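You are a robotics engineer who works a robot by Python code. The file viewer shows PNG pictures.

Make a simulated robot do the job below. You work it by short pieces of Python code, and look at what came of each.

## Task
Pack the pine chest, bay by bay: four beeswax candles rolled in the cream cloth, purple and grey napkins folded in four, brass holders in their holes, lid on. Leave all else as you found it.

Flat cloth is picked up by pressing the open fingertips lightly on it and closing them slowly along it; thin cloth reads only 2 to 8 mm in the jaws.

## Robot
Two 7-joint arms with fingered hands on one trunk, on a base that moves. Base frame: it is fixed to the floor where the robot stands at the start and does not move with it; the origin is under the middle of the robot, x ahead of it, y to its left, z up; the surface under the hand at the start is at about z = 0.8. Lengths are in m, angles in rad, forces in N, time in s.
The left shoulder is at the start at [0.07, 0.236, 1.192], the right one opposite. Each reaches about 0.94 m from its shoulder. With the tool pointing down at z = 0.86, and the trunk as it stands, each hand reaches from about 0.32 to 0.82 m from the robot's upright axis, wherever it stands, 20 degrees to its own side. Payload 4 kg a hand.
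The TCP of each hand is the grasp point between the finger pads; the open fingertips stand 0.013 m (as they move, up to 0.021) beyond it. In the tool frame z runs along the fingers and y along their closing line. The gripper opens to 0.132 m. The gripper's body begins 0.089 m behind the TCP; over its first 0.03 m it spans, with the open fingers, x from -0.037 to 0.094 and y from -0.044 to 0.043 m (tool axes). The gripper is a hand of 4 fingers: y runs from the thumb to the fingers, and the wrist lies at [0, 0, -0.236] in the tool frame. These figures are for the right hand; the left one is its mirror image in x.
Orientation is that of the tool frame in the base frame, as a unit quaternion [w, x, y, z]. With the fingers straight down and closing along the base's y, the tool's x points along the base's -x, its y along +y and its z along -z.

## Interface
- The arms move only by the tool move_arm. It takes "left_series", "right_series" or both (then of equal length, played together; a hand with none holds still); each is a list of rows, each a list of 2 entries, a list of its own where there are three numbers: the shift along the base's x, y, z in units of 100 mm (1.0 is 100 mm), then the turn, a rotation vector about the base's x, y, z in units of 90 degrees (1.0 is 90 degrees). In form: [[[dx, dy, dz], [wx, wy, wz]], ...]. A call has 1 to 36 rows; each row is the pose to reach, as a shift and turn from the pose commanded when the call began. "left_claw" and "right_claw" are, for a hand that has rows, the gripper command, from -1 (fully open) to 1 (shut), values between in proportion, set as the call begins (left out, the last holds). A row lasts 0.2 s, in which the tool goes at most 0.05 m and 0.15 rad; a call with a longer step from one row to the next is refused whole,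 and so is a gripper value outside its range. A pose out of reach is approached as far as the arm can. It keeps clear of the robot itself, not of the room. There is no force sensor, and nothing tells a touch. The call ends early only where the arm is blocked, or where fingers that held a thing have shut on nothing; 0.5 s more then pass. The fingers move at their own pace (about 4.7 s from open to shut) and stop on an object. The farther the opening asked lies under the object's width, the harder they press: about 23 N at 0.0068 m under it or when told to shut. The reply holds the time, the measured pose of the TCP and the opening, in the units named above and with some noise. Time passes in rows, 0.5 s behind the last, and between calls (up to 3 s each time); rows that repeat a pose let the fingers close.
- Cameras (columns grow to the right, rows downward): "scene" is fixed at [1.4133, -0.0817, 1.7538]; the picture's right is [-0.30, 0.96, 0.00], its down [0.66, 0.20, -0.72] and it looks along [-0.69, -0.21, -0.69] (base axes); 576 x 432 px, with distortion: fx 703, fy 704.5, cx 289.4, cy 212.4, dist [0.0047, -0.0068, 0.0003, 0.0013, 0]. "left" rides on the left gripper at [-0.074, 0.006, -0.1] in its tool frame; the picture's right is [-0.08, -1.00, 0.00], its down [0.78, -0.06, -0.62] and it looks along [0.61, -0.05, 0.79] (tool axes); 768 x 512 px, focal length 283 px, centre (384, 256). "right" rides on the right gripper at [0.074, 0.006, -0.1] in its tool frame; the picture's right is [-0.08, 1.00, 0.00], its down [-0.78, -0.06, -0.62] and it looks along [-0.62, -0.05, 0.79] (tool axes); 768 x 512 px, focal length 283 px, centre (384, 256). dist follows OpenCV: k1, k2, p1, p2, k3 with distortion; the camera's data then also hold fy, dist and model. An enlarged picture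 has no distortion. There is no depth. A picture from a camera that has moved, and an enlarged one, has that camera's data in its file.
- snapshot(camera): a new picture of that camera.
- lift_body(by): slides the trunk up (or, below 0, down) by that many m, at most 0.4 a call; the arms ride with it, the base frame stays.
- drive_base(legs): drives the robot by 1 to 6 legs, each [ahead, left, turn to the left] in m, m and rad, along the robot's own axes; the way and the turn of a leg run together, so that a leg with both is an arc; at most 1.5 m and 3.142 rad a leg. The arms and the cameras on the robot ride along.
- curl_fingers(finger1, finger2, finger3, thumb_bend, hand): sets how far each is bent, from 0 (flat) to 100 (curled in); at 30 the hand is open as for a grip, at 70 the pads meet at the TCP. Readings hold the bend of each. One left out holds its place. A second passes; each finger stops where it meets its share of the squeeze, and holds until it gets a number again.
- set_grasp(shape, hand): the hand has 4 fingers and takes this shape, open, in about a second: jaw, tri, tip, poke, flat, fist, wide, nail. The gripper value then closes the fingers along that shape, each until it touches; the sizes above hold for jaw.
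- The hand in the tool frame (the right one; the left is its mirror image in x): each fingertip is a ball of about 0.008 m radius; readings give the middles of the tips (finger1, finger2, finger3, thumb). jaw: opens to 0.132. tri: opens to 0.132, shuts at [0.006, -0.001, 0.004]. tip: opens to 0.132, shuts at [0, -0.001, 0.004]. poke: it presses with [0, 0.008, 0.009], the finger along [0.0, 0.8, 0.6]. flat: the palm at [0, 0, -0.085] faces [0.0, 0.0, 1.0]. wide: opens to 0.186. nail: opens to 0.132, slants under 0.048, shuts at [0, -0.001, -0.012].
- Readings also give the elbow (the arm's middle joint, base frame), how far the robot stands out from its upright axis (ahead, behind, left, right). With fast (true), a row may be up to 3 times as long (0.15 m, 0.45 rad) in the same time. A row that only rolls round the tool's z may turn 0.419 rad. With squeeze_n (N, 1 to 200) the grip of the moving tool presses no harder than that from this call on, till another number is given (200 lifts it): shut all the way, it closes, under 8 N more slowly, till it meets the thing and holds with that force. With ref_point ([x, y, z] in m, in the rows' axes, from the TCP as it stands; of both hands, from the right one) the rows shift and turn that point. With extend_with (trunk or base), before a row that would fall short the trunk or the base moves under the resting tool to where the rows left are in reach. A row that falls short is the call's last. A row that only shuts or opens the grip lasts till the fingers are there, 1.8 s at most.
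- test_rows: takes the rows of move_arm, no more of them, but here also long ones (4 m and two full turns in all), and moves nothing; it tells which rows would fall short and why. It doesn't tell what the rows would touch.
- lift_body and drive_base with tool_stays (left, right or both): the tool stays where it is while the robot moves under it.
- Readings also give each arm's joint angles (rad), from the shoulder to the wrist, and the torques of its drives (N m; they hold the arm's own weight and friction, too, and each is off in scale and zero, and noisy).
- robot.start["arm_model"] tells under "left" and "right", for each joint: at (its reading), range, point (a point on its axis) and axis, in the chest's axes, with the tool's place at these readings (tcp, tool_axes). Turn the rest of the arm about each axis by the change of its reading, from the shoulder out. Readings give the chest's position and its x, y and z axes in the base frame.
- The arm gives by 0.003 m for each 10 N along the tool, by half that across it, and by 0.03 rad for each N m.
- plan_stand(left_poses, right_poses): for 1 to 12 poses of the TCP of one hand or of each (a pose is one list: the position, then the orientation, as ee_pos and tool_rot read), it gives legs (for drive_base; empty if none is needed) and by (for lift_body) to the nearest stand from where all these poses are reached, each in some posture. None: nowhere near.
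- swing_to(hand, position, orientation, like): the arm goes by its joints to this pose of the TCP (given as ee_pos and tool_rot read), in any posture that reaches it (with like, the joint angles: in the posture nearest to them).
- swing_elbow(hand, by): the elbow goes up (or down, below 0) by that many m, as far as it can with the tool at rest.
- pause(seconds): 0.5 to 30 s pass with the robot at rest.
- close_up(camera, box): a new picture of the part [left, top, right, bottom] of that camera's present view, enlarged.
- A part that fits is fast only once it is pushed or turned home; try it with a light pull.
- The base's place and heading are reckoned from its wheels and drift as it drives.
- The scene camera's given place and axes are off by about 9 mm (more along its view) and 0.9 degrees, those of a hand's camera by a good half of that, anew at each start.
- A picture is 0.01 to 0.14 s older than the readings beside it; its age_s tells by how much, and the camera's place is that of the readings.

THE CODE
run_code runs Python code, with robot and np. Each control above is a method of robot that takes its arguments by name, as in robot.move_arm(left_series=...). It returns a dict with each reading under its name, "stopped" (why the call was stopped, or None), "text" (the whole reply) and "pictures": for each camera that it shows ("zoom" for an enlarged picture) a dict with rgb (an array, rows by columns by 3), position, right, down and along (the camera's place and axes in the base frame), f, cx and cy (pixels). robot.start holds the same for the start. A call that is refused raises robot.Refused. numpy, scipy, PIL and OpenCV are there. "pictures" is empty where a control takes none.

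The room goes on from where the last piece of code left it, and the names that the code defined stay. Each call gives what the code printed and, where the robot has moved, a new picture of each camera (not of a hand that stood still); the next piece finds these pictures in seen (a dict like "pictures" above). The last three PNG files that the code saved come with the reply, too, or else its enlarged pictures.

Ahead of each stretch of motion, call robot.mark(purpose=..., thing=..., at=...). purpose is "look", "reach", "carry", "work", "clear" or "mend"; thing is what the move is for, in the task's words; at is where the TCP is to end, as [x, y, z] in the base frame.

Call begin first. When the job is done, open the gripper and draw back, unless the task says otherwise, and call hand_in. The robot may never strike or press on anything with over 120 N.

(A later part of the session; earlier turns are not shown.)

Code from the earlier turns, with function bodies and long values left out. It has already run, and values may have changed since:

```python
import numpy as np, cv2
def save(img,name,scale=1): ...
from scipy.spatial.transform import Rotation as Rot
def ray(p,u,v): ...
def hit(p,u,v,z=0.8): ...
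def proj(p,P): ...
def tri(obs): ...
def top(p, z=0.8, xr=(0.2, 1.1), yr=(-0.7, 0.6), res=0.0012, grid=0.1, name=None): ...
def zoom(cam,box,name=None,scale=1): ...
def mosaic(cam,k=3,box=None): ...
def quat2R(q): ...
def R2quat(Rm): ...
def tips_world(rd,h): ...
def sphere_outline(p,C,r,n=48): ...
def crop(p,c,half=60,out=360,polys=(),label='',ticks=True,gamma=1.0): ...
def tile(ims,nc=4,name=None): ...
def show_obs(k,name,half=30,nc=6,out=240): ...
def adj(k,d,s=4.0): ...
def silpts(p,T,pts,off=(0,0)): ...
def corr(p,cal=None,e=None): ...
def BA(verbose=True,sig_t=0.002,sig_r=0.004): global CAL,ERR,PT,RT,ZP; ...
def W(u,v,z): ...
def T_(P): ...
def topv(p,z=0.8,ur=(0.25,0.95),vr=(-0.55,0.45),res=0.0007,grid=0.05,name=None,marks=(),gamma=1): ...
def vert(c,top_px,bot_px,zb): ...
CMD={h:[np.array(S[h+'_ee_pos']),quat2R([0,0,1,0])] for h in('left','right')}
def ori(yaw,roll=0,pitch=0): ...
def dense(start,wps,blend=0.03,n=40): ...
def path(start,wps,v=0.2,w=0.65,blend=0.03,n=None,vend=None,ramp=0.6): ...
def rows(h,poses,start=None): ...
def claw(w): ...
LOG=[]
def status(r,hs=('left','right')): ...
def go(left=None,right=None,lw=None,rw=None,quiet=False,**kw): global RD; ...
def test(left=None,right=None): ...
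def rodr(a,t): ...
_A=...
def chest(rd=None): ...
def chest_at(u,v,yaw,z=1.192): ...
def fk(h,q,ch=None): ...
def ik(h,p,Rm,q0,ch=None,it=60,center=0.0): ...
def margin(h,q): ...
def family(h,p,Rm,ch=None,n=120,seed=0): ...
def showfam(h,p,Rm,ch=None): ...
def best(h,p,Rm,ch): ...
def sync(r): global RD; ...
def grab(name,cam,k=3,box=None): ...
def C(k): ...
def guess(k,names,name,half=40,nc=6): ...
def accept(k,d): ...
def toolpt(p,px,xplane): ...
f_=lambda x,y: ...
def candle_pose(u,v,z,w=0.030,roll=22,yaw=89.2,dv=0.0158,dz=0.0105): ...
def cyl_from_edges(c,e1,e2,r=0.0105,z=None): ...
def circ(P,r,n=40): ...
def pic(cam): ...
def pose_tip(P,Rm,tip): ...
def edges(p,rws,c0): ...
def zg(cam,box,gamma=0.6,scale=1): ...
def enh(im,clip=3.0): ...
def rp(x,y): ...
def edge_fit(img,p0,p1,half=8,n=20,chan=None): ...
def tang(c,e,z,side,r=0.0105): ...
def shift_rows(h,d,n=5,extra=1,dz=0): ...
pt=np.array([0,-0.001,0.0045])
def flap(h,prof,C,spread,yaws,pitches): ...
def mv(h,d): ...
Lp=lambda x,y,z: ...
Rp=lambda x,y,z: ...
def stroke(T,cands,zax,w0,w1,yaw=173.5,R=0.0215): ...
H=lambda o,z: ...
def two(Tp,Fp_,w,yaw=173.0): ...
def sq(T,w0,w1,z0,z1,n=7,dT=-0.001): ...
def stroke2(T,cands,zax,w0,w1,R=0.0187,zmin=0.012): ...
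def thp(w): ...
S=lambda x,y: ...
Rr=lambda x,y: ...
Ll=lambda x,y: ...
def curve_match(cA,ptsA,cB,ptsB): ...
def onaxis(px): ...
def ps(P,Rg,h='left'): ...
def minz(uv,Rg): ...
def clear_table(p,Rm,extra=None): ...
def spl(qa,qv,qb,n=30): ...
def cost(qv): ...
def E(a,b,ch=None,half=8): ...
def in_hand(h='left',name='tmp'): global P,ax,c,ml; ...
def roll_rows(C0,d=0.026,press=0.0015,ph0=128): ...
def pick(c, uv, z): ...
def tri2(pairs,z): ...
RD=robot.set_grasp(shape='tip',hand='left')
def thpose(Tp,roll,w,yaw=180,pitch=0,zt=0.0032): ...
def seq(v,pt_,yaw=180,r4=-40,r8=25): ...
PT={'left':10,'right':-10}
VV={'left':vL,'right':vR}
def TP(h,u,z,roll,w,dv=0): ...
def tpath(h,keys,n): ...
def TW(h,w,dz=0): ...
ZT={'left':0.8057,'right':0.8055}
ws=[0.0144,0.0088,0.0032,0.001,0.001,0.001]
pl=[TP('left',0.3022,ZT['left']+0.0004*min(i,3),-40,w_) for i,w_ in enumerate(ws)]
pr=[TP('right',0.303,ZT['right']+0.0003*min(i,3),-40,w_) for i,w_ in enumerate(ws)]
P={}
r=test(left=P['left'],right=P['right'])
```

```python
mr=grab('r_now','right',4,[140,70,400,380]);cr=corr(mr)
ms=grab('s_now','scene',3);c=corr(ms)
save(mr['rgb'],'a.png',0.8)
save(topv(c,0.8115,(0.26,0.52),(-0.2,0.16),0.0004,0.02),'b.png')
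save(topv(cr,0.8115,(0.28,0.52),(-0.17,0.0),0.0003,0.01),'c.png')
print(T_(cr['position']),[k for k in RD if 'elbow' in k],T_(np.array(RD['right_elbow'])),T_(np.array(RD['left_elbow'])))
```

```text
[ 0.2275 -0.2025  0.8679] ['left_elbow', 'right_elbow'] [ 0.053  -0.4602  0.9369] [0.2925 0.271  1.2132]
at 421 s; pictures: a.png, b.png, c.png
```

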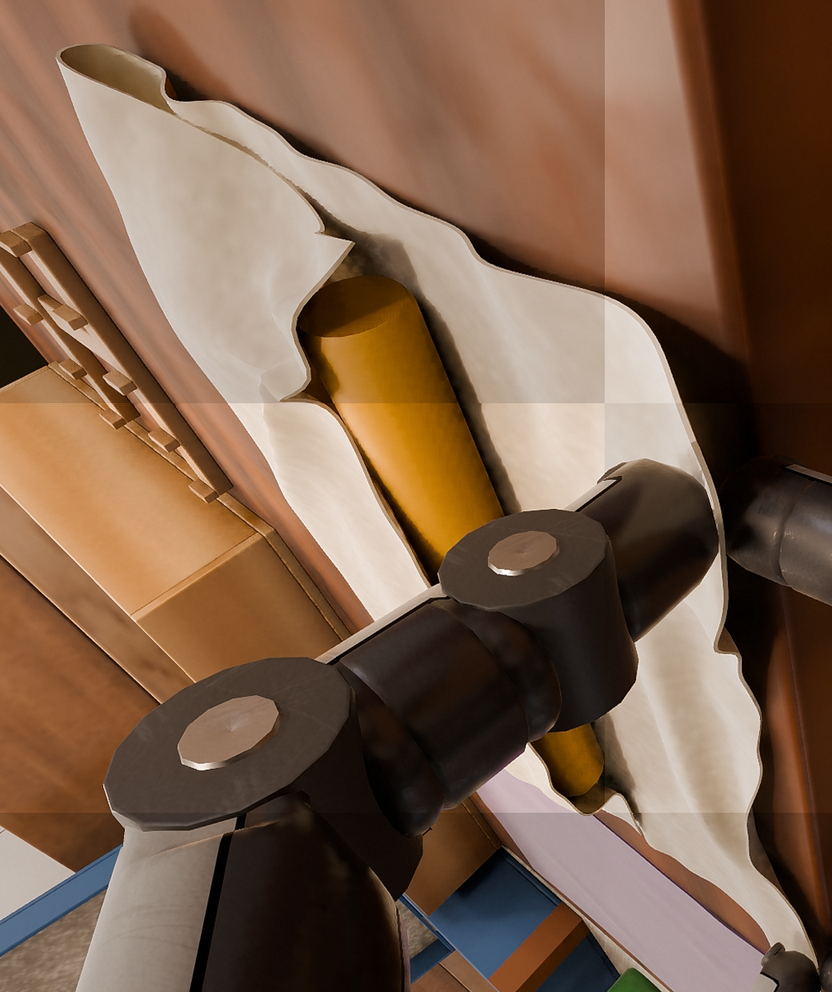

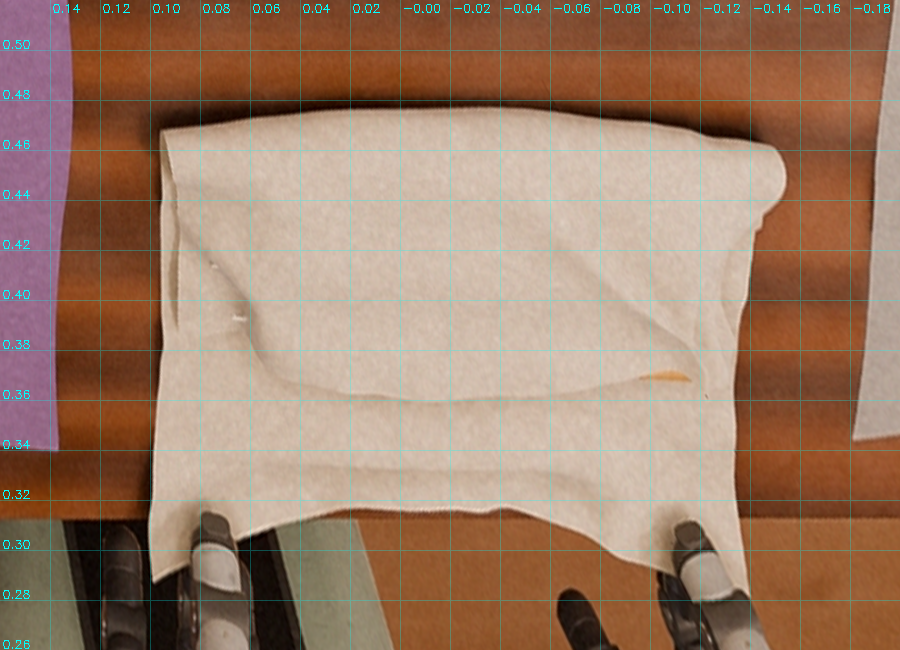

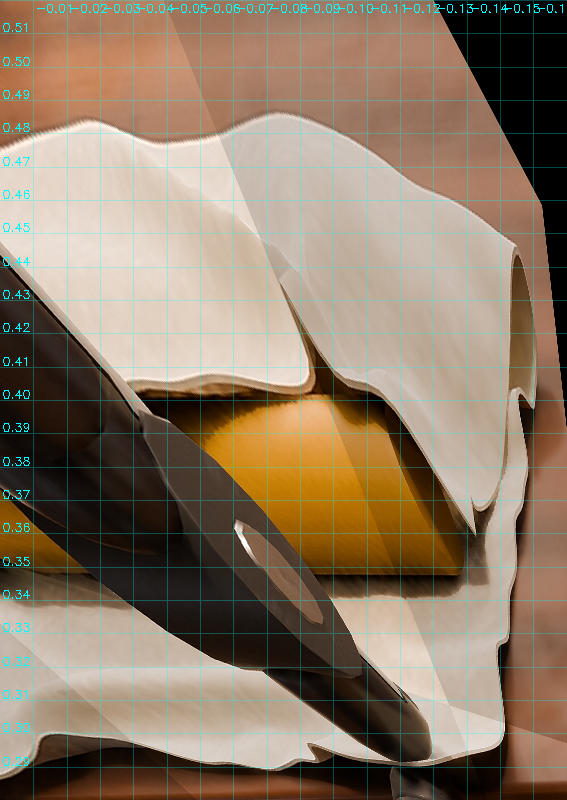

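```python
def pinch_uz(th,s,C0=0.373,l0=0.080,r=0.0125):
    t=np.radians(th);f=l0+s-r*t
    return C0+s-r*np.sin(t)-f*np.cos(t),0.8115-r*np.cos(t)+f*np.sin(t)
def PP(h,u,z,roll,dv=0):
    return pose_tip(W(u,VV[h]+dv*(1 if h=='left' else -1),z),ori(180,roll,PT[h]),pt)
for h in('left','right'): print(T_(CMD[h][0]+CMD[h][1]@pt))
keys=[(20,0,-39),(35,0,-37),(50,0.002,-32),(70,0.005,-22),(90,0.010,-10),(105,0.013,-2),(120,0.016,6),(135,0.018,12),(150,0.020,16),(163,0.021,18)]
P={}
for h in('left','right'):
    wp=[PP(h,*pinch_uz(th,s),ro,0.002*min(1,th/60))+(0.006,) for th,s,ro in keys]
    P[h]=path(CMD[h],wp,v=0.05,w=0.4,n=24)
print([np.round(pinch_uz(th,s),3).tolist() for th,s,ro in keys])
r=test(left=P['left'],right=P['right'])
```

```text
[0.2922 0.0778 0.8045]
[ 0.293  -0.1168  0.804 ]
[[0.298, 0.826], [0.307, 0.843], [0.32, 0.858], [0.342, 0.873], [0.37, 0.882], [0.392, 0.882], [0.413, 0.878], [0.431, 0.869], [0.445, 0.856], [0.453, 0.843]]
right hand would fall short: row 2, 3, 4, 5, 6, 7, 8, 9, 10, 11, 12, 13, 14, 15, 16, 17, 18, 19, 20, 21, 22, 23, 24 (row 2: joint 4, 5 at its end (1 is at the shoulder); short by 0.004 m and 0.0 rad; another posture of the arm reaches the last pose; with extend_with the robot looks for a place from which the rows are in reach)
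left fingertips at the last pose, as now bent (base frame): [[0.387, -0.003, 0.869], [0.453, -0.046, 0.844], [0.376, -0.047, 0.877], [0.469, -0.05, 0.841]]
right fingertips at the last pose, as now bent (base frame): [[0.312, -0.239, 0.877], [0.4, -0.239, 0.844], [0.325, -0.196, 0.887], [0.415, -0.244, 0.841]]
at 421 s; pictures: scene
```

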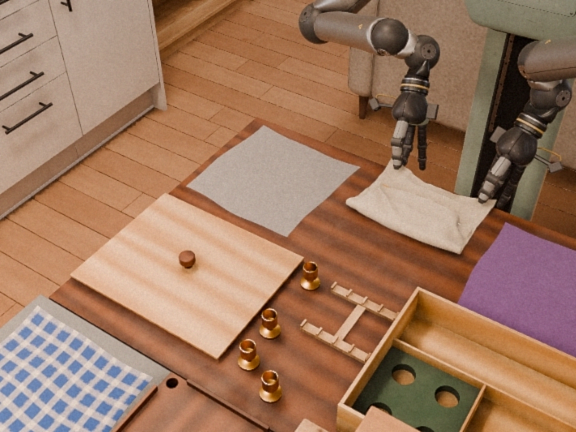

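```python
keys=[(12,0,-33),(20,0,-26),(35,0,-18),(50,0.002,-12),(70,0.005,-6),(90,0.010,-1),(105,0.013,4),(120,0.016,9),(135,0.018,13),(150,0.020,16),(163,0.021,18)]
P={}
for h in('left','right'):
    wp=[PP(h,*pinch_uz(th,s),ro,0.002*min(1,th/60))+(0.006,) for th,s,ro in keys]
    P[h]=path(CMD[h],wp,v=0.05,w=0.4,n=26)
r=test(left=P['left'],right=P['right'])
print([ (j['range']) for j in robot.start['arm_model']['right']['joints']] if 'joints' in robot.start['arm_model']['right'] else robot.start['arm_model']['right'].keys())
save(zg('scene',[280,0,576,300],0.8),'a.png')
```

```text
right hand would fall short: row 3, 4, 5, 6, 7, 8, 9, 10, 11, 12, 13, 14, 15, 16, 17, 18, 19, 20, 21, 22, 23, 24, 25, 26 (row 3: joint 4 at its end (1 is at the shoulder); short by 0.009 m and 0.087 rad; another posture of the arm reaches the last pose; with extend_with the robot looks for a place from which the rows are in reach)
left fingertips at the last pose, as now bent (base frame): [[0.387, -0.003, 0.869], [0.453, -0.046, 0.844], [0.376, -0.047, 0.877], [0.469, -0.05, 0.841]]
right fingertips at the last pose, as now bent (base frame): [[0.312, -0.239, 0.877], [0.4, -0.239, 0.844], [0.325, -0.196, 0.887], [0.415, -0.244, 0.841]]
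dict_keys(['at', 'range', 'point', 'axis', 'slides', 'tcp', 'tool_axes'])
at 421 s; pictures: scene, a.png
```

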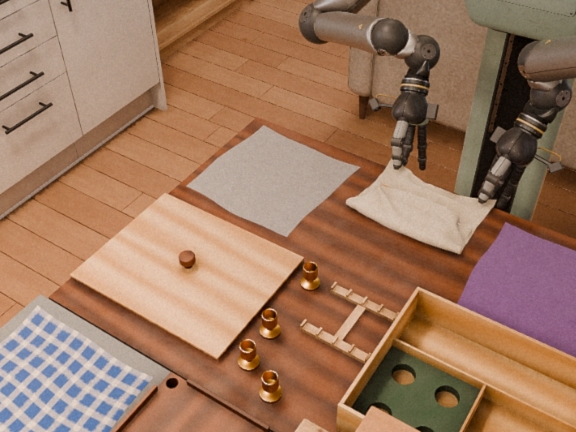

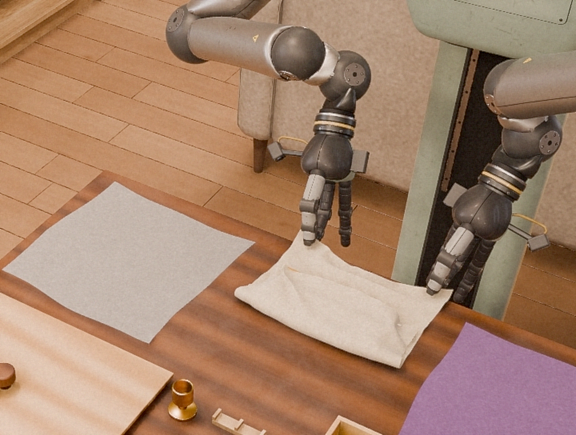

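```python
def mkarc(keys,n=26):
    P={}
    for h in('left','right'):
        wp=[PP(h,u,z,ro,dv)+(0.006,) for u,z,ro,dv in keys]
        P[h]=path(CMD[h],wp,v=0.05,w=0.45,n=n)
    return P
keys=[(0.296,0.808,-31,0),(0.300,0.816,-21,0),(0.307,0.832,-12,0),(0.322,0.855,-6,0.001),(0.343,0.872,-2,0.002),(0.370,0.882,2,0.002),(0.392,0.882,6,0.002),(0.413,0.878,10,0.002),(0.431,0.869,13,0.002),(0.445,0.856,16,0.002),(0.453,0.843,18,0.002)]
P=mkarc(keys)
q=np.array(RD['right_joint angles'])
for p_,R_ in P['right'][::2]:
    q,e=ik('right',p_,R_,q);print(q.round(2),round(e,4))
r=test(left=P['left'],right=P['right'])
save(zg('scene',[280,0,576,300],0.8),'a.png')
```

```text
[ 0.13  0.67 -0.6   2.49 -1.45 -1.35 -0.77] 0.0006
[-0.4  -0.38  0.15  2.49 -0.99 -1.52 -2.5 ] 0.0001
[-0.28 -0.34  0.01  2.45 -0.47 -1.82 -2.85] 0.0
[-0.14 -0.15 -0.14  2.38 -0.06 -1.99 -2.96] 0.0191
[-0.14 -0.24 -0.05  2.35 -0.14 -1.99 -2.98] 0.0502
[-0.1  -0.26 -0.03  2.3  -0.14 -1.99 -2.98] 0.0723
[-0.04 -0.27 -0.01  2.24 -0.14 -1.99 -2.98] 0.0898
[ 0.04 -0.27  0.02  2.15 -0.14 -1.99 -2.98] 0.1037
[ 0.13 -0.28  0.06  2.02 -0.14 -1.99 -2.98] 0.1152
[ 0.24 -0.29  0.11  1.86 -0.16 -1.99 -2.98] 0.1231
[ 0.39 -0.21  0.03  1.66 -0.01 -1.99 -2.98] 0.1206
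[ 0.55 -0.2   0.08  1.39 -0.01 -1.99 -2.98] 0.1155
[ 1.35  0.07  0.59  0.05 -1.45 -1.99 -1.61] 0.0721
right hand would fall short: row 3, 4, 5, 6, 7, 8, 9, 10, 11, 12, 13, 14, 15, 16, 17, 18, 19, 20, 21, 22, 23, 24, 25, 26 (row 3: joint 4 at its end (1 is at the shoulder); short by 0.004 m and 0.105 rad; another posture of the arm reaches the last pose; with extend_with the robot looks for a place from which the rows are in reach)
left fingertips at the last pose, as now bent (base frame): [[0.387, -0.003, 0.869], [0.453, -0.046, 0.845], [0.376, -0.047, 0.877], [0.469, -0.05, 0.841]]
right fingertips at the last pose, as now bent (base frame): [[0.312, -0.239, 0.878], [0.4, -0.239, 0.845], [0.325, -0.196, 0.887], [0.416, -0.244, 0.842]]
at 421 s; pictures: scene, a.png
```

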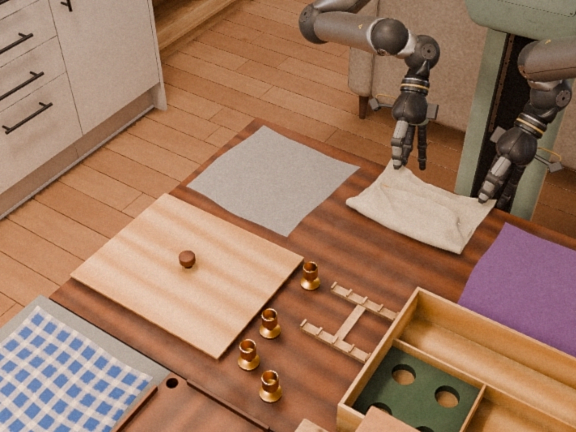

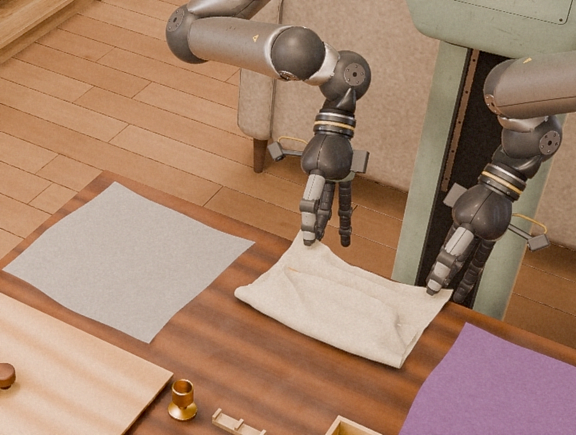

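```python
def selfmotion(h,p,Rm,q,ch,sgn,steps=80,ds=0.05):
    lo,hi=_A[h]['rng'].T;out=[];prev=None;q=np.array(q,float)
    for k in range(steps):
        for it in range(6):
            pp,RR_,pts,axs=fk(h,q,ch);e=np.concatenate([p-pp,0.3*Rot.from_matrix(Rm@RR_.T).as_rotvec()])
            J=np.vstack([np.cross(axs,pp-pts).T,0.3*axs.T]);q=q+np.linalg.pinv(J)@e
        nv=np.linalg.svd(J)[2][-1]
        if prev is None: nv=nv*np.sign(nv[0])*sgn
        elif nv@prev<0: nv=-nv
        prev=nv;out.append((q.copy(),pts[3][2]));q=q+ds*nv
    return out
p_,R_=CMD['right'];ch0=chest()
for dz in (0,0.03,0.06):
    ch=(ch0[0]+[0,0,dz],ch0[1]);o=selfmotion('right',p_,R_,RD['right_joint angles'],ch,+1,steps=70)
    print('dz',dz)
    for q,ez in o[::7]: print(q.round(2),round(ez,3),round(margin('right',q),3))
save(zg('right',[278,160,478,310],0.7),'a.png')
```

```text
dz 0
[ 0.31  0.8  -0.84  2.5  -1.3  -1.34 -0.7 ] 0.953 0.015
[ 0.4   0.89 -0.99  2.5  -1.04 -1.34 -0.83] 0.98 0.01
[ 0.49  0.96 -1.15  2.51 -0.79 -1.33 -0.97] 1.003 0.007
[ 0.6   1.01 -1.32  2.51 -0.55 -1.33 -1.11] 1.023 0.004
[ 0.71  1.03 -1.5   2.51 -0.31 -1.33 -1.25] 1.04 0.002
[ 0.83  1.04 -1.69  2.51 -0.08 -1.33 -1.39] 1.054 0.002
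[ 0.94  1.03 -1.87  2.51  0.16 -1.33 -1.54] 1.065 0.002
[ 1.04  0.99 -2.04  2.51  0.4  -1.33 -1.68] 1.074 0.003
[ 1.13  0.94 -2.2   2.51  0.66 -1.33 -1.83] 1.08 0.005
[ 1.19  0.86 -2.34  2.51  0.92 -1.33 -1.98] 1.083 0.008
dz 0.03
[-13.8  -13.26  10.23   3.26 -27.46 -13.02  -3.44] 1.449 -25.99
[-14.37  27.23 -55.21   8.64 -22.47 136.78  52.2 ] 1.094 -134.777
[ -64.37   -8.69 -150.67  -53.93  -14.83  149.7   122.3 ] 1.203 -148.107
[-80.33 -19.46 -66.51 -98.17  71.73 180.67 249.54] 1.134 -246.537
[-80.26 -19.28 -66.3  -98.17  71.65 180.7  249.36] 1.145 -246.354
[-80.25 -19.08 -66.11 -98.17  71.59 180.73 249.15] 1.146 -246.147
[-80.28 -18.9  -65.93 -98.17  71.56 180.76 248.92] 1.134 -245.914
[-80.34 -18.75 -65.77 -98.17  71.6  180.79 248.66] 1.115 -245.654
[-80.41 -18.66 -65.61 -98.17  71.69 180.81 248.38] 1.094 -245.379
[-80.47 -18.61 -65.47 -98.18  71.83 180.81 248.1 ] 1.076 -245.1
dz 0.06
[-12.58  -7.84   3.78   4.01  11.81   0.88  -2.31] 1.004 -11.427
[-12.24  -7.51   4.52   4.28  12.89   0.88  -1.24] 1.166 -11.42
[-12.02  -7.52   4.78   4.28  12.91   0.89  -1.31] 1.181 -11.443
[-11.79  -7.51   5.04   4.28  12.93   0.9   -1.38] 1.195 -11.465
[-11.58  -7.48   5.3    4.28  12.95   0.91  -1.46] 1.21 -11.487
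[-11.37  -7.42   5.56   4.28  12.98   0.93  -1.56] 1.227 -11.511
[-11.19  -7.32   5.81   4.28  13.     0.95  -1.7 ] 1.248 -11.537
[-11.06  -7.17   6.03   4.28  13.02   0.97  -1.88] 1.269 -11.559
[-10.98  -6.99   6.2    4.28  13.03   1.01  -2.1 ] 1.288 -11.565
[-10.95  -6.79   6.34   4.28  13.01   1.04  -2.35] 1.299 -11.544
at 421 s; pictures: a.png
```

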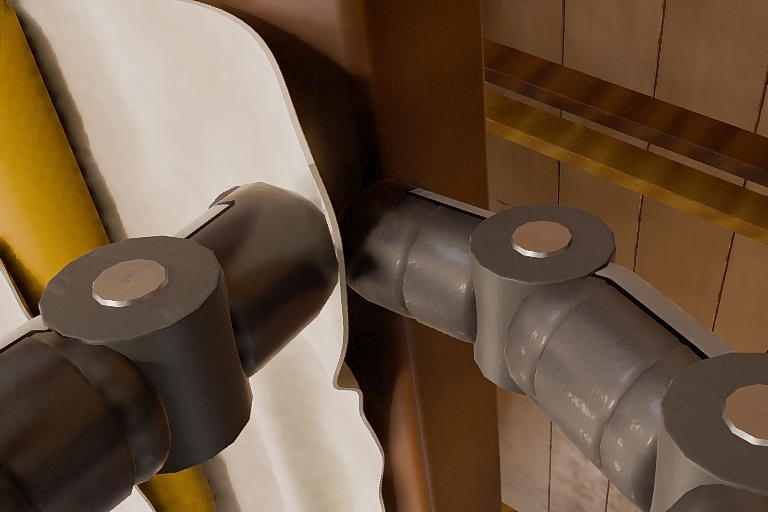

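```python
def follow(h,poses,q,chs=None,center=0.0):
    out=[]
    for i,(p,Rm) in enumerate(poses):
        q,e=ik(h,p,Rm,q,None if chs is None else chs[i],it=40,center=center);out.append((q.copy(),e))
    return out
q0=np.array(RD['right_joint angles'])
pp,RR_,pts,axs=fk('right',q0);print([T_(x).round(3).tolist() for x in pts]);print([T_(x).round(2).tolist() for x in axs])
J=np.vstack([np.cross(axs,pp-pts).T,0.3*axs.T]);Uu,S,Vt=np.linalg.svd(J);print(S.round(4),T_(Uu[:3,-1]).round(2),T_(Uu[3:,-1]).round(2),Vt[-2].round(2),Vt[-1].round(2))
for name,d in(('back',W(-0.05,0,0)),('up',W(0,0,0.05)),('down',W(0,0,-0.05)),('fwd',W(0.02,0,0))):
    chs=[(ch0[0]+d*k,ch0[1]) for k in np.linspace(0,1,11)]
    o=follow('right',[(p_,R_)]*11,q0,chs);print(name)
    for q,e in o[::2]: print('  ',q.round(2),round(e,4))
save(zg('right',[278,160,478,310],0.7),'a.png')
```

```text
[[-0.033, -0.163, 1.193], [-0.029, -0.236, 1.193], [-0.013, -0.308, 1.119], [0.051, -0.459, 0.937], [0.171, -0.219, 1.024], [0.137, -0.158, 0.988], [0.172, -0.149, 0.946]]
[[0.05, -1.0, 0.0], [-0.98, -0.05, -0.17], [0.16, -0.69, -0.71], [0.58, -0.52, 0.63], [0.74, 0.01, -0.67], [0.52, 0.63, 0.58], [0.63, 0.17, -0.76]]
[0.8299 0.7461 0.4667 0.2244 0.1183 0.0069] [-0.02 -0.19 -0.56] [ 0.46 -0.63  0.22] [ 0.47  0.16 -0.48 -0.01 -0.28  0.02  0.66] [-0.25 -0.34  0.45 -0.01 -0.74 -0.03  0.28]
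back
   [ 0.27  0.75 -0.78  2.49 -1.45 -1.35 -0.62] 0.0005
   [ 0.42  0.79 -0.92  2.47 -1.42 -1.32 -0.53] 0.0
   [ 0.56  0.87 -1.09  2.46 -1.21 -1.28 -0.61] 0.0
   [ 0.6   0.89 -1.12  2.44 -1.12 -1.25 -0.68] 0.0
   [ 0.62  0.9  -1.13  2.41 -1.08 -1.23 -0.72] 0.0
   [ 0.64  0.9  -1.13  2.39 -1.05 -1.21 -0.75] 0.0
up
   [ 0.27  0.75 -0.78  2.49 -1.45 -1.35 -0.62] 0.0005
   [ 0.95  0.79 -1.57  2.47 -1.44 -1.32 -0.06] 0.0001
   [ 1.45  0.6  -2.19  2.45 -1.11 -1.29  0.13] 0.0
   [ 1.6   0.45 -2.42  2.43 -0.9  -1.29  0.17] 0.0
   [ 1.66  0.33 -2.55  2.41 -0.76 -1.28  0.2 ] 0.0
   [ 1.63  0.32 -2.55  2.38 -0.76 -1.3   0.19] 0.0023
down
   [ 0.27  0.75 -0.78  2.49 -1.45 -1.35 -0.62] 0.0005
   [ 0.02  0.58 -0.46  2.49 -1.45 -1.37 -0.93] 0.0078
   [-0.13  0.36 -0.24  2.49 -1.45 -1.39 -1.22] 0.015
   [-0.21  0.15 -0.09  2.49 -1.45 -1.42 -1.48] 0.0219
   [-0.25 -0.04  0.02  2.49 -1.45 -1.45 -1.7 ] 0.0286
   [-0.26 -0.2   0.09  2.49 -1.45 -1.49 -1.87] 0.035
fwd
   [ 0.27  0.75 -0.78  2.49 -1.45 -1.35 -0.62] 0.0005
   [ 0.31  0.76 -0.83  2.49 -1.45 -1.36 -0.58] 0.0029
   [ 0.34  0.77 -0.88  2.49 -1.45 -1.37 -0.54] 0.0053
   [ 0.36  0.77 -0.92  2.49 -1.45 -1.38 -0.52] 0.0076
   [ 0.38  0.78 -0.96  2.49 -1.45 -1.39 -0.49] 0.0098
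   [ 0.4   0.78 -0.99  2.49 -1.45 -1.4  -0.47] 0.0121
at 421 s; pictures: a.png
```

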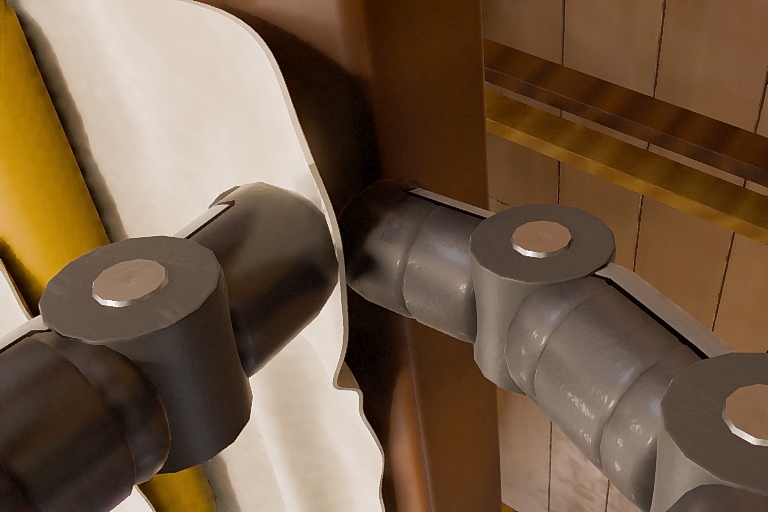

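```python
for dz in (0.02,0.03):
  for h in('right','left'):
    q0=np.array(RD[h+'_joint angles'])
    chs=[(ch0[0]+W(0,0,dz)*k,ch0[1]) for k in np.linspace(0,1,11)]
    o=follow(h,[tuple(CMD[h])]*11,q0,chs);print(h,dz,o[-1][0].round(2))
    o=follow(h,P[h],o[-1][0],[chs[-1]]*len(P[h]))
    for q,e in o[1::3]: print('  ',q.round(2),round(e,4))
save(zg('right',[278,160,478,310],0.7),'a.png')
```

```text
right 0.02 [ 1.45  0.61 -2.18  2.45 -1.1  -1.29  0.11]
   [ 1.53  0.62 -2.22  2.45 -1.   -1.18  0.05] 0.0
   [ 1.68  0.71 -2.13  2.4  -0.98 -0.67 -0.03] 0.0
   [ 1.78  0.74 -2.06  2.29 -1.02 -0.26 -0.08] 0.0
   [ 1.83  0.74 -2.02  2.18 -1.06 -0.04 -0.13] 0.0
   [ 1.85  0.7  -2.    2.03 -1.08  0.13 -0.2 ] 0.0
   [ 1.84  0.63 -2.01  1.83 -1.11  0.29 -0.3 ] 0.0
   [ 1.81  0.53 -2.04  1.6  -1.14  0.45 -0.42] 0.0
   [ 1.76  0.42 -2.1   1.35 -1.16  0.59 -0.55] 0.0
   [ 1.73  0.36 -2.14  1.24 -1.17  0.66 -0.6 ] 0.0
left 0.02 [ 1.65  0.15 -2.33  2.36 -1.17 -1.14  0.52]
   [ 1.7   0.21 -2.33  2.36 -0.99 -1.05  0.34] 0.0
   [ 1.83  0.37 -2.27  2.3  -0.82 -0.58  0.08] 0.0
   [ 1.91  0.42 -2.2   2.18 -0.83 -0.17  0.  ] 0.0
   [ 1.95  0.43 -2.17  2.07 -0.86  0.05 -0.05] 0.0
   [ 1.96  0.4  -2.16  1.93 -0.88  0.23 -0.12] 0.0
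   [ 1.94  0.34 -2.17  1.73 -0.9   0.41 -0.21] 0.0
   [ 1.89  0.25 -2.22  1.49 -0.92  0.6  -0.32] 0.0
   [ 1.83  0.13 -2.29  1.24 -0.94  0.78 -0.42] 0.0
   [ 1.78  0.07 -2.34  1.12 -0.94  0.86 -0.46] 0.0
right 0.03 [ 1.6   0.45 -2.42  2.43 -0.89 -1.29  0.16]
   [ 1.7   0.43 -2.48  2.44 -0.75 -1.17  0.11] 0.0
   [ 1.89  0.52 -2.46  2.39 -0.68 -0.66  0.01] 0.0
   [ 2.01  0.57 -2.41  2.29 -0.72 -0.23 -0.03] 0.0
   [ 2.06  0.58 -2.38  2.18 -0.74  0.01 -0.06] 0.0
   [ 2.07  0.56 -2.37  2.05 -0.76  0.19 -0.12] 0.0
   [ 2.04  0.51 -2.37  1.86 -0.78  0.38 -0.19] 0.0
   [ 1.98  0.42 -2.38  1.65 -0.79  0.57 -0.27] 0.0
   [ 1.9   0.33 -2.42  1.42 -0.8   0.73 -0.34] 0.0
   [ 1.85  0.28 -2.45  1.32 -0.8   0.8  -0.37] 0.0
left 0.03 [ 1.63  0.15 -2.36  2.34 -1.1  -1.16  0.46]
   [ 1.7   0.19 -2.37  2.34 -0.93 -1.07  0.3 ] 0.0
   [ 1.84  0.33 -2.32  2.29 -0.76 -0.59  0.07] 0.0
   [ 1.93  0.39 -2.26  2.17 -0.77 -0.18  0.01] 0.0
   [ 1.97  0.4  -2.23  2.07 -0.79  0.05 -0.04] 0.0
   [ 1.98  0.38 -2.22  1.92 -0.81  0.23 -0.11] 0.0
   [ 1.95  0.32 -2.23  1.73 -0.83  0.42 -0.19] 0.0
   [ 1.9   0.23 -2.27  1.49 -0.86  0.61 -0.29] 0.0
   [ 1.83  0.11 -2.34  1.24 -0.87  0.79 -0.38] 0.0
   [ 1.78  0.06 -2.39  1.12 -0.87  0.87 -0.42] 0.0
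at 421 s; pictures: a.png
```

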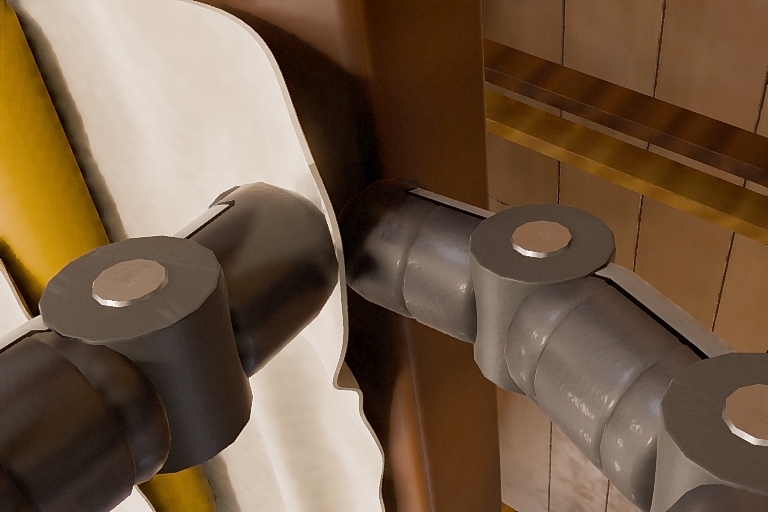

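```python
robot.mark(purpose='work',thing='cream cloth, fold near flap over the candles',at=CMD['right'][0].tolist())
old={h:list(CMD[h]) for h in CMD}
RD=robot.lift_body(by=0.022,tool_stays='both');LOG.append(RD)
print(RD['text'][:200])
status(RD,['left','right'])
print(T_(np.array(RD['right_elbow'])))
save(np.hstack([zg('left',[320,350,420,420],0.7),zg('right',[345,350,445,420],0.7)]),'c.png')
P=mkarc(keys)
r=test(left=P['left'],right=P['right'])
```

```text
time_s: 424.2
left_ee_pos: [0.2988, -0.0033, 0.808]
left_tool_rot: [0.138, -0.54, 0.766, -0.32]
left_width: 0.0012
left_shape: tip
left_bend: [12.0, 71.0, 13.0, 67.0]
left_fingertips: [[-0.0237, 0.092
left uvz [0.2881 0.0792 0.808 ] err mm [-0.4  0.6  0.7] deg [-0.   0.3 -0. ] w 0.0012 bend [12.0, 71.0, 13.0, 67.0] q [ 1.65  0.14 -2.33  2.37 -1.2  -1.14  0.56]
right uvz [ 0.2905 -0.1179  0.8071] err mm [ 1.1 -0.4  0.3] deg [0.3 0.1 0.1] w 0.0012 bend [16.0, 72.0, 15.0, 66.0] q [ 1.4   0.62 -2.12  2.46 -1.2  -1.31  0.16]
t 424.2 stopped None base [-0.1095, 0.0254, -0.226] chest z 1.2126
[ 0.2723 -0.4016  1.1439]
every row is in reach
left fingertips at the last pose, as now bent (base frame): [[0.38, 0.0, 0.877], [0.453, -0.046, 0.845], [0.37, -0.044, 0.884], [0.469, -0.05, 0.841]]
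right fingertips at the last pose, as now bent (base frame): [[0.315, -0.24, 0.874], [0.4, -0.239, 0.844], [0.33, -0.197, 0.881], [0.416, -0.244, 0.841]]
at 424 s; pictures: scene, c.png
```

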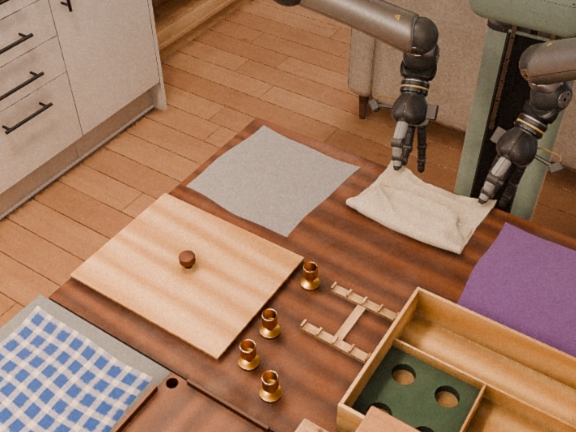

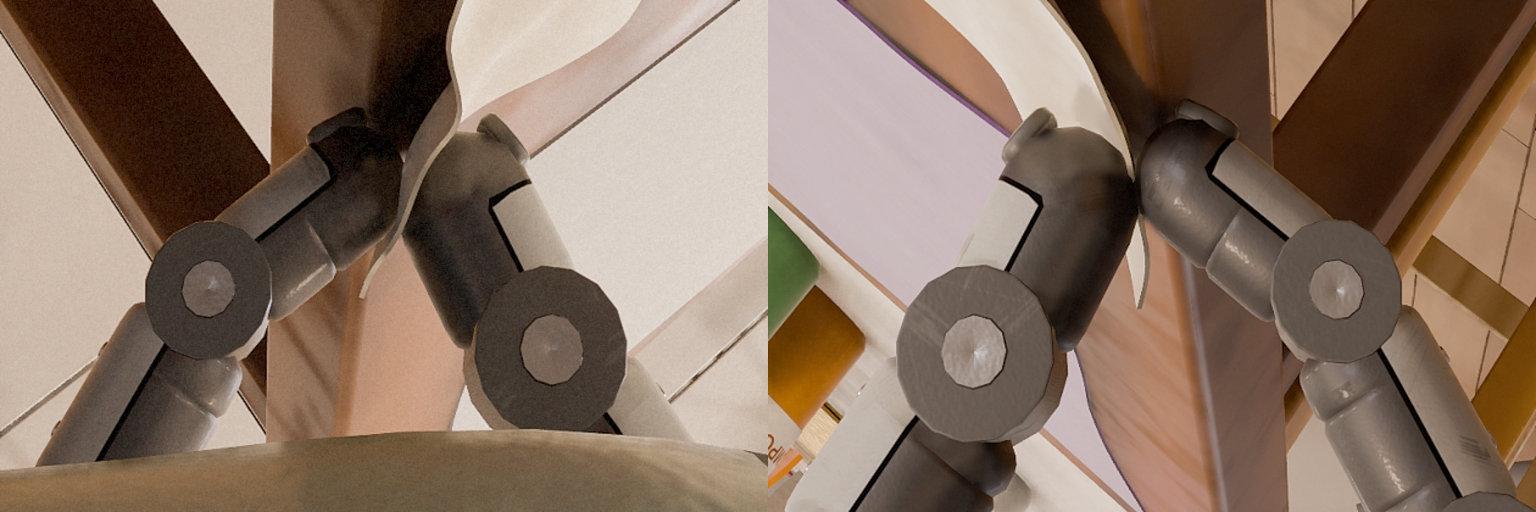

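```python
robot.mark(purpose='work',thing='cream cloth, fold near flap over the candles',at=P['right'][-1][0].tolist())
go(left=P['left'],right=P['right'])
ms=grab('s_now','scene',3);c=corr(ms)
save(topv(c,0.8115,(0.28,0.56),(-0.2,0.16),0.0004,0.02),'a.png')
save(zg('scene',[315,140,505,285],0.8,1.3),'b.png')
```

```text
left uvz [0.4534 0.0808 0.8483] err mm [-0.   0.   0.8] deg [ 0.1 -0.2  0.1] w 0.0 bend [24.0, 72.0, 24.0, 67.0] q [ 1.74  0.12 -2.2   1.12 -1.1   0.76 -0.56]
right uvz [ 0.4534 -0.12    0.8485] err mm [ 0.  -0.2  1. ] deg [ 0.1 -0.   0. ] w 0.0 bend [24.0, 72.0, 23.0, 66.0] q [ 1.72  0.39 -2.09  1.27 -1.2   0.62 -0.6 ]
t 430.4 stopped None base [-0.1095, 0.0254, -0.226] chest z 1.2139
at 431 s; pictures: scene, right, left, a.png, b.png
```

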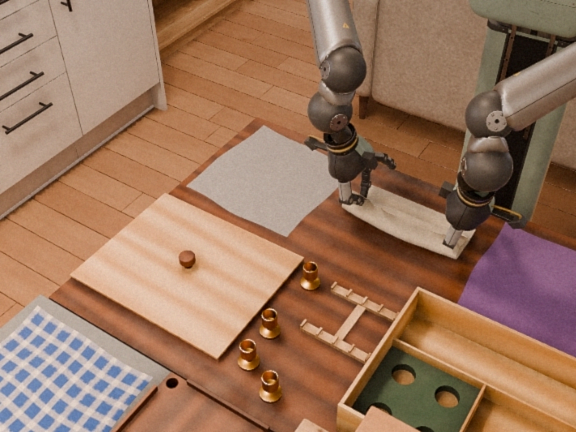

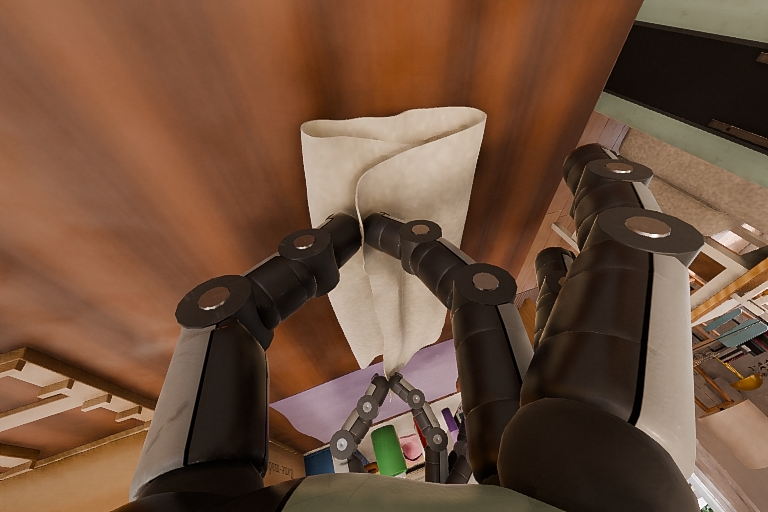

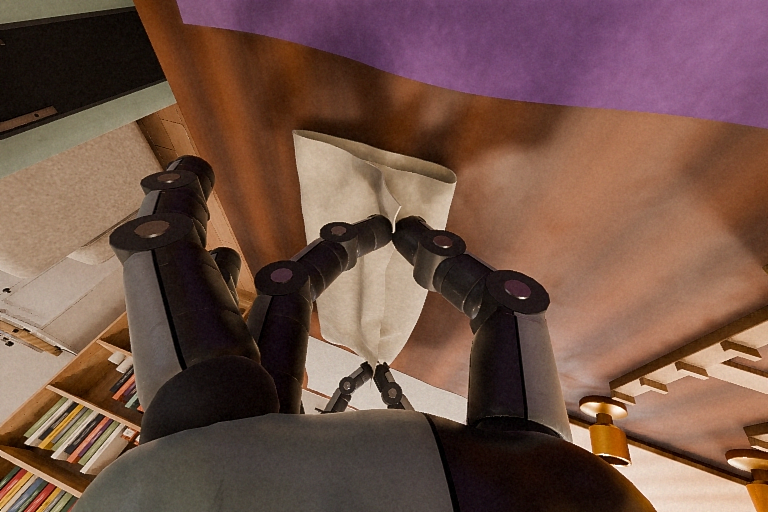

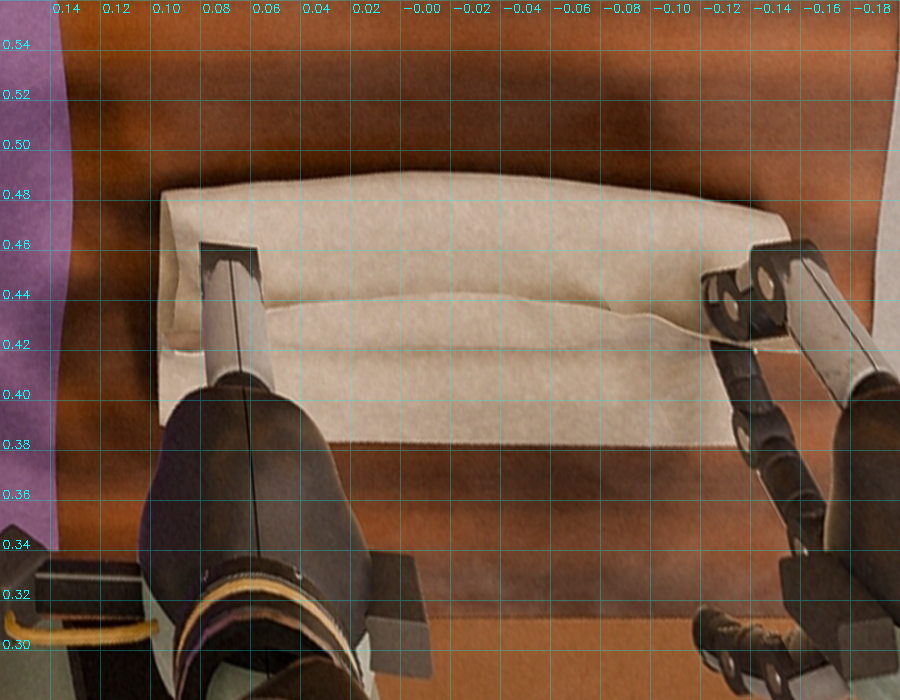

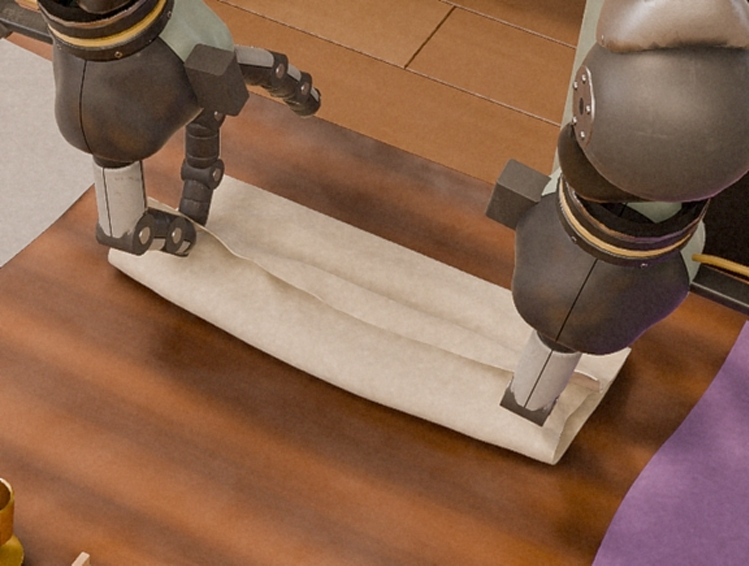

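```python
keys=[(0.475,0.841,17,0.002),(0.50,0.840,16,0.002)]
P={h:path(CMD[h],[PP(h,u,z,ro,dv)+(0.006,) for u,z,ro,dv in keys],v=0.026,n=12) for h in CMD}
P2={h:P[h]+path(P[h][-1],[PP(h,0.52,0.828,16,0.002)],n=4) for h in CMD}
r=test(left=P2['left'],right=P2['right'])
if 'fall short' not in r['text']:
    robot.mark(purpose='work',thing='cream cloth, roll up the candles',at=P['right'][-1][0].tolist())
    go(left=P['left'],right=P['right'])
    ms=grab('s_now','scene',3);c=corr(ms)
    save(topv(c,0.8115,(0.32,0.60),(-0.2,0.16),0.0004,0.02),'a.png')
    save(np.hstack([zg('left',[270,100,500,253],0.8),zg('right',[285,85,515,238],0.8)]),'b.png')
```

```text
every row is in reach
left fingertips at the last pose, as now bent (base frame): [[0.452, -0.022, 0.85], [0.517, -0.065, 0.83], [0.443, -0.066, 0.857], [0.533, -0.069, 0.827]]
right fingertips at the last pose, as now bent (base frame): [[0.386, -0.259, 0.848], [0.466, -0.258, 0.829], [0.4, -0.216, 0.857], [0.481, -0.262, 0.826]]
left uvz [0.4998 0.0819 0.8452] err mm [-0.5  1.1  0.7] deg [0.  0.3 0.1] w 0.0 bend [24.0, 72.0, 24.0, 67.0] q [ 1.7  -0.04 -2.35  0.82 -1.07  0.94 -0.66]
right uvz [ 0.5009 -0.1207  0.8453] err mm [ 0.6 -0.9  0.8] deg [-0.1  0.1  0. ] w 0.0 bend [24.0, 72.0, 23.0, 66.0] q [ 1.7   0.26 -2.17  1.01 -1.2   0.72 -0.72]
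t 433.9 stopped None base [-0.1095, 0.0254, -0.226] chest z 1.2139
at 434 s; pictures: scene, right, left, a.png, b.png
```

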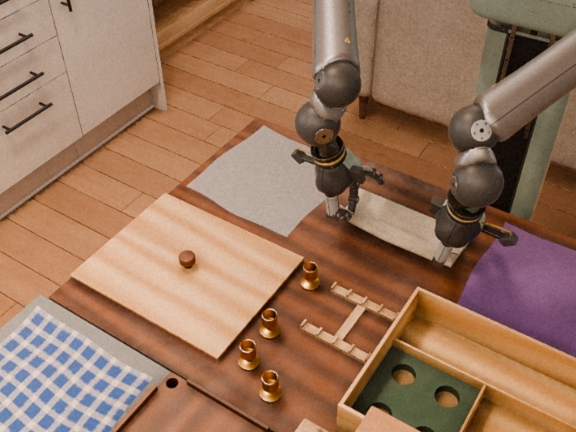

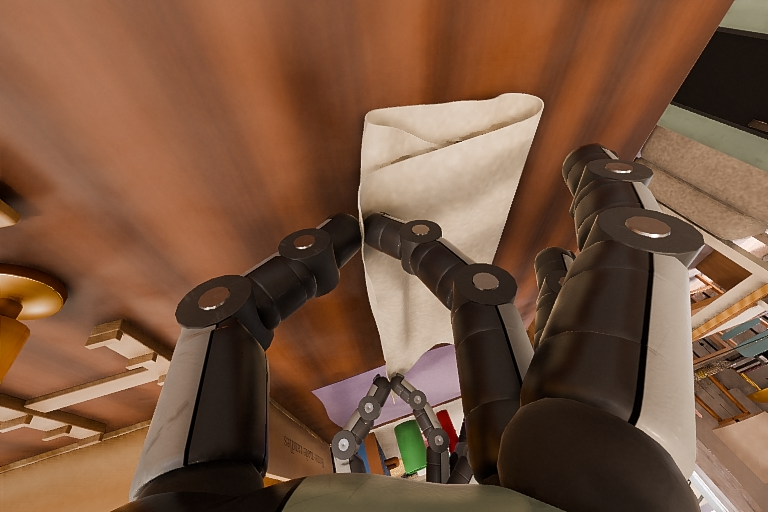

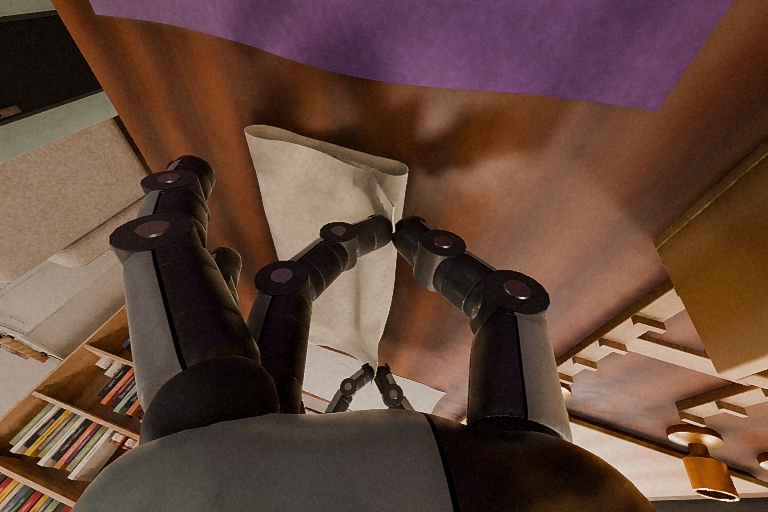

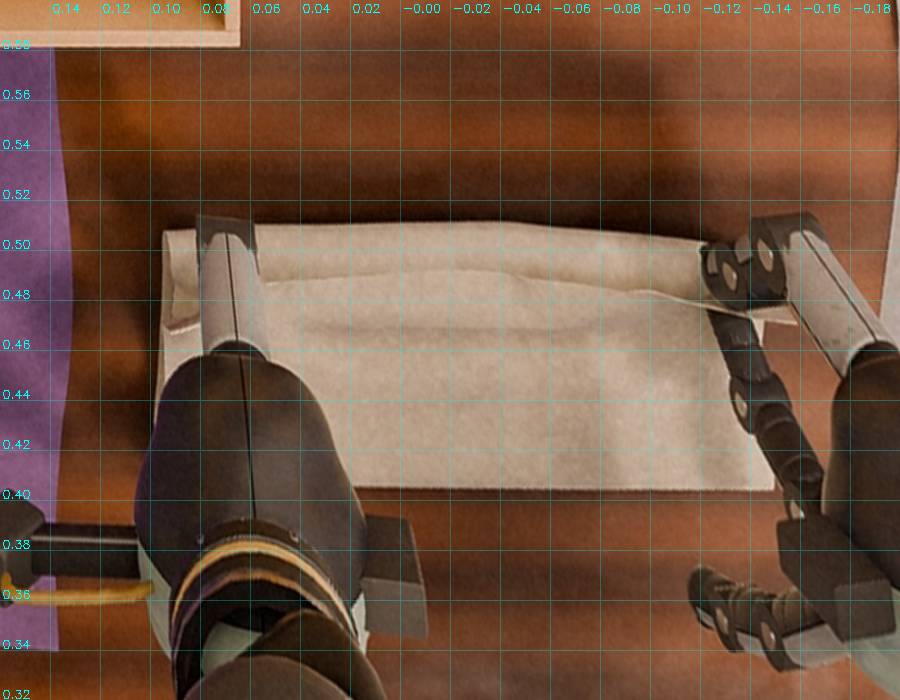

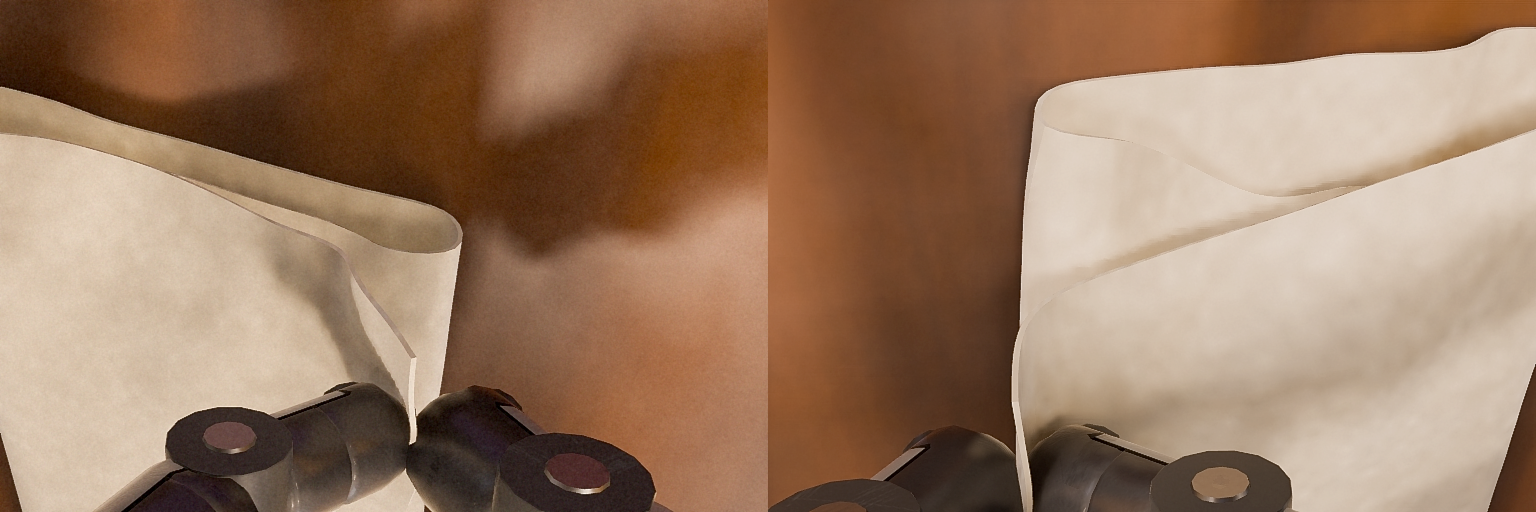

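```python
P={}
for h in CMD:
    a=PP(h,0.504,0.838,16,0.002);b=PP(h,0.517,0.836,16,0.002);d=PP(h,0.527,0.843,14,0.002);e=PP(h,0.52,0.885,4,0.002)
    P[h]=path(CMD[h],[a+(0.002,),b+(0.005,),d+(0.008,),e],v=0.07,n=12,vend=None,ramp=0.3)
    # slow start: hand follows the opening so the finger stays put
    P[h]=[PP(h,0.5025,0.839,16,0.002),PP(h,0.506,0.838,16,0.002),PP(h,0.510,0.837,16,0.002),PP(h,0.515,0.836,16,0.002),PP(h,0.521,0.837,15,0.002),PP(h,0.526,0.842,14,0.002)]
    P[h]+=path(P[h][-1],[e],v=0.08,ramp=0.3)
r=test(left=P['left'],right=P['right'])
if 'fall short' not in r['text']:
    robot.mark(purpose='clear',thing='cream cloth',at=P['right'][-1][0].tolist())
    go(left=P['left'],right=P['right'],lw=0.03,rw=0.03)
    ms=grab('s_now','scene',3);c=corr(ms)
    save(topv(c,0.8115,(0.32,0.60),(-0.2,0.16),0.0004,0.02),'a.png')
    save(np.hstack([zg('left',[230,150,430,370],0.8)[:512],zg('right',[350,140,550,360],0.8)[:512]]),'b.png')
print({k:v for k,v in RD.items() if 'stand' in k or 'out' in k})
```

```text
every row is in reach
left fingertips at the last pose, as now bent (base frame): [[0.449, -0.021, 0.89], [0.517, -0.065, 0.886], [0.438, -0.065, 0.898], [0.534, -0.069, 0.886]]
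right fingertips at the last pose, as now bent (base frame): [[0.383, -0.258, 0.889], [0.465, -0.258, 0.885], [0.395, -0.215, 0.898], [0.481, -0.263, 0.886]]
left uvz [0.5186 0.0818 0.8905] err mm [-0.7  1.   1. ] deg [-0.2 -0.  -0. ] w 0.0312 bend [1.0, 61.0, 0.0, 60.0] q [ 1.81  0.16 -2.14  1.13 -1.05  0.59 -0.56]
right uvz [ 0.5205 -0.12    0.8906] err mm [ 1.2 -0.2  1.1] deg [-0.   0.1  0. ] w 0.0296 bend [0.0, 61.0, 1.0, 61.0] q [ 1.8   0.41 -2.05  1.28 -1.14  0.47 -0.6 ]
t 436.5 stopped None base [-0.1095, 0.0254, -0.226] chest z 1.2139
{"left joints allow a turn about the tool's z of": [2.793, -3.84], "right joints allow a turn about the tool's z of": [3.665, -2.618], 'stands out': [0.71, 0.29, 0.35, 0.43]}
at 437 s; pictures: scene, right, left, a.png, b.png
```

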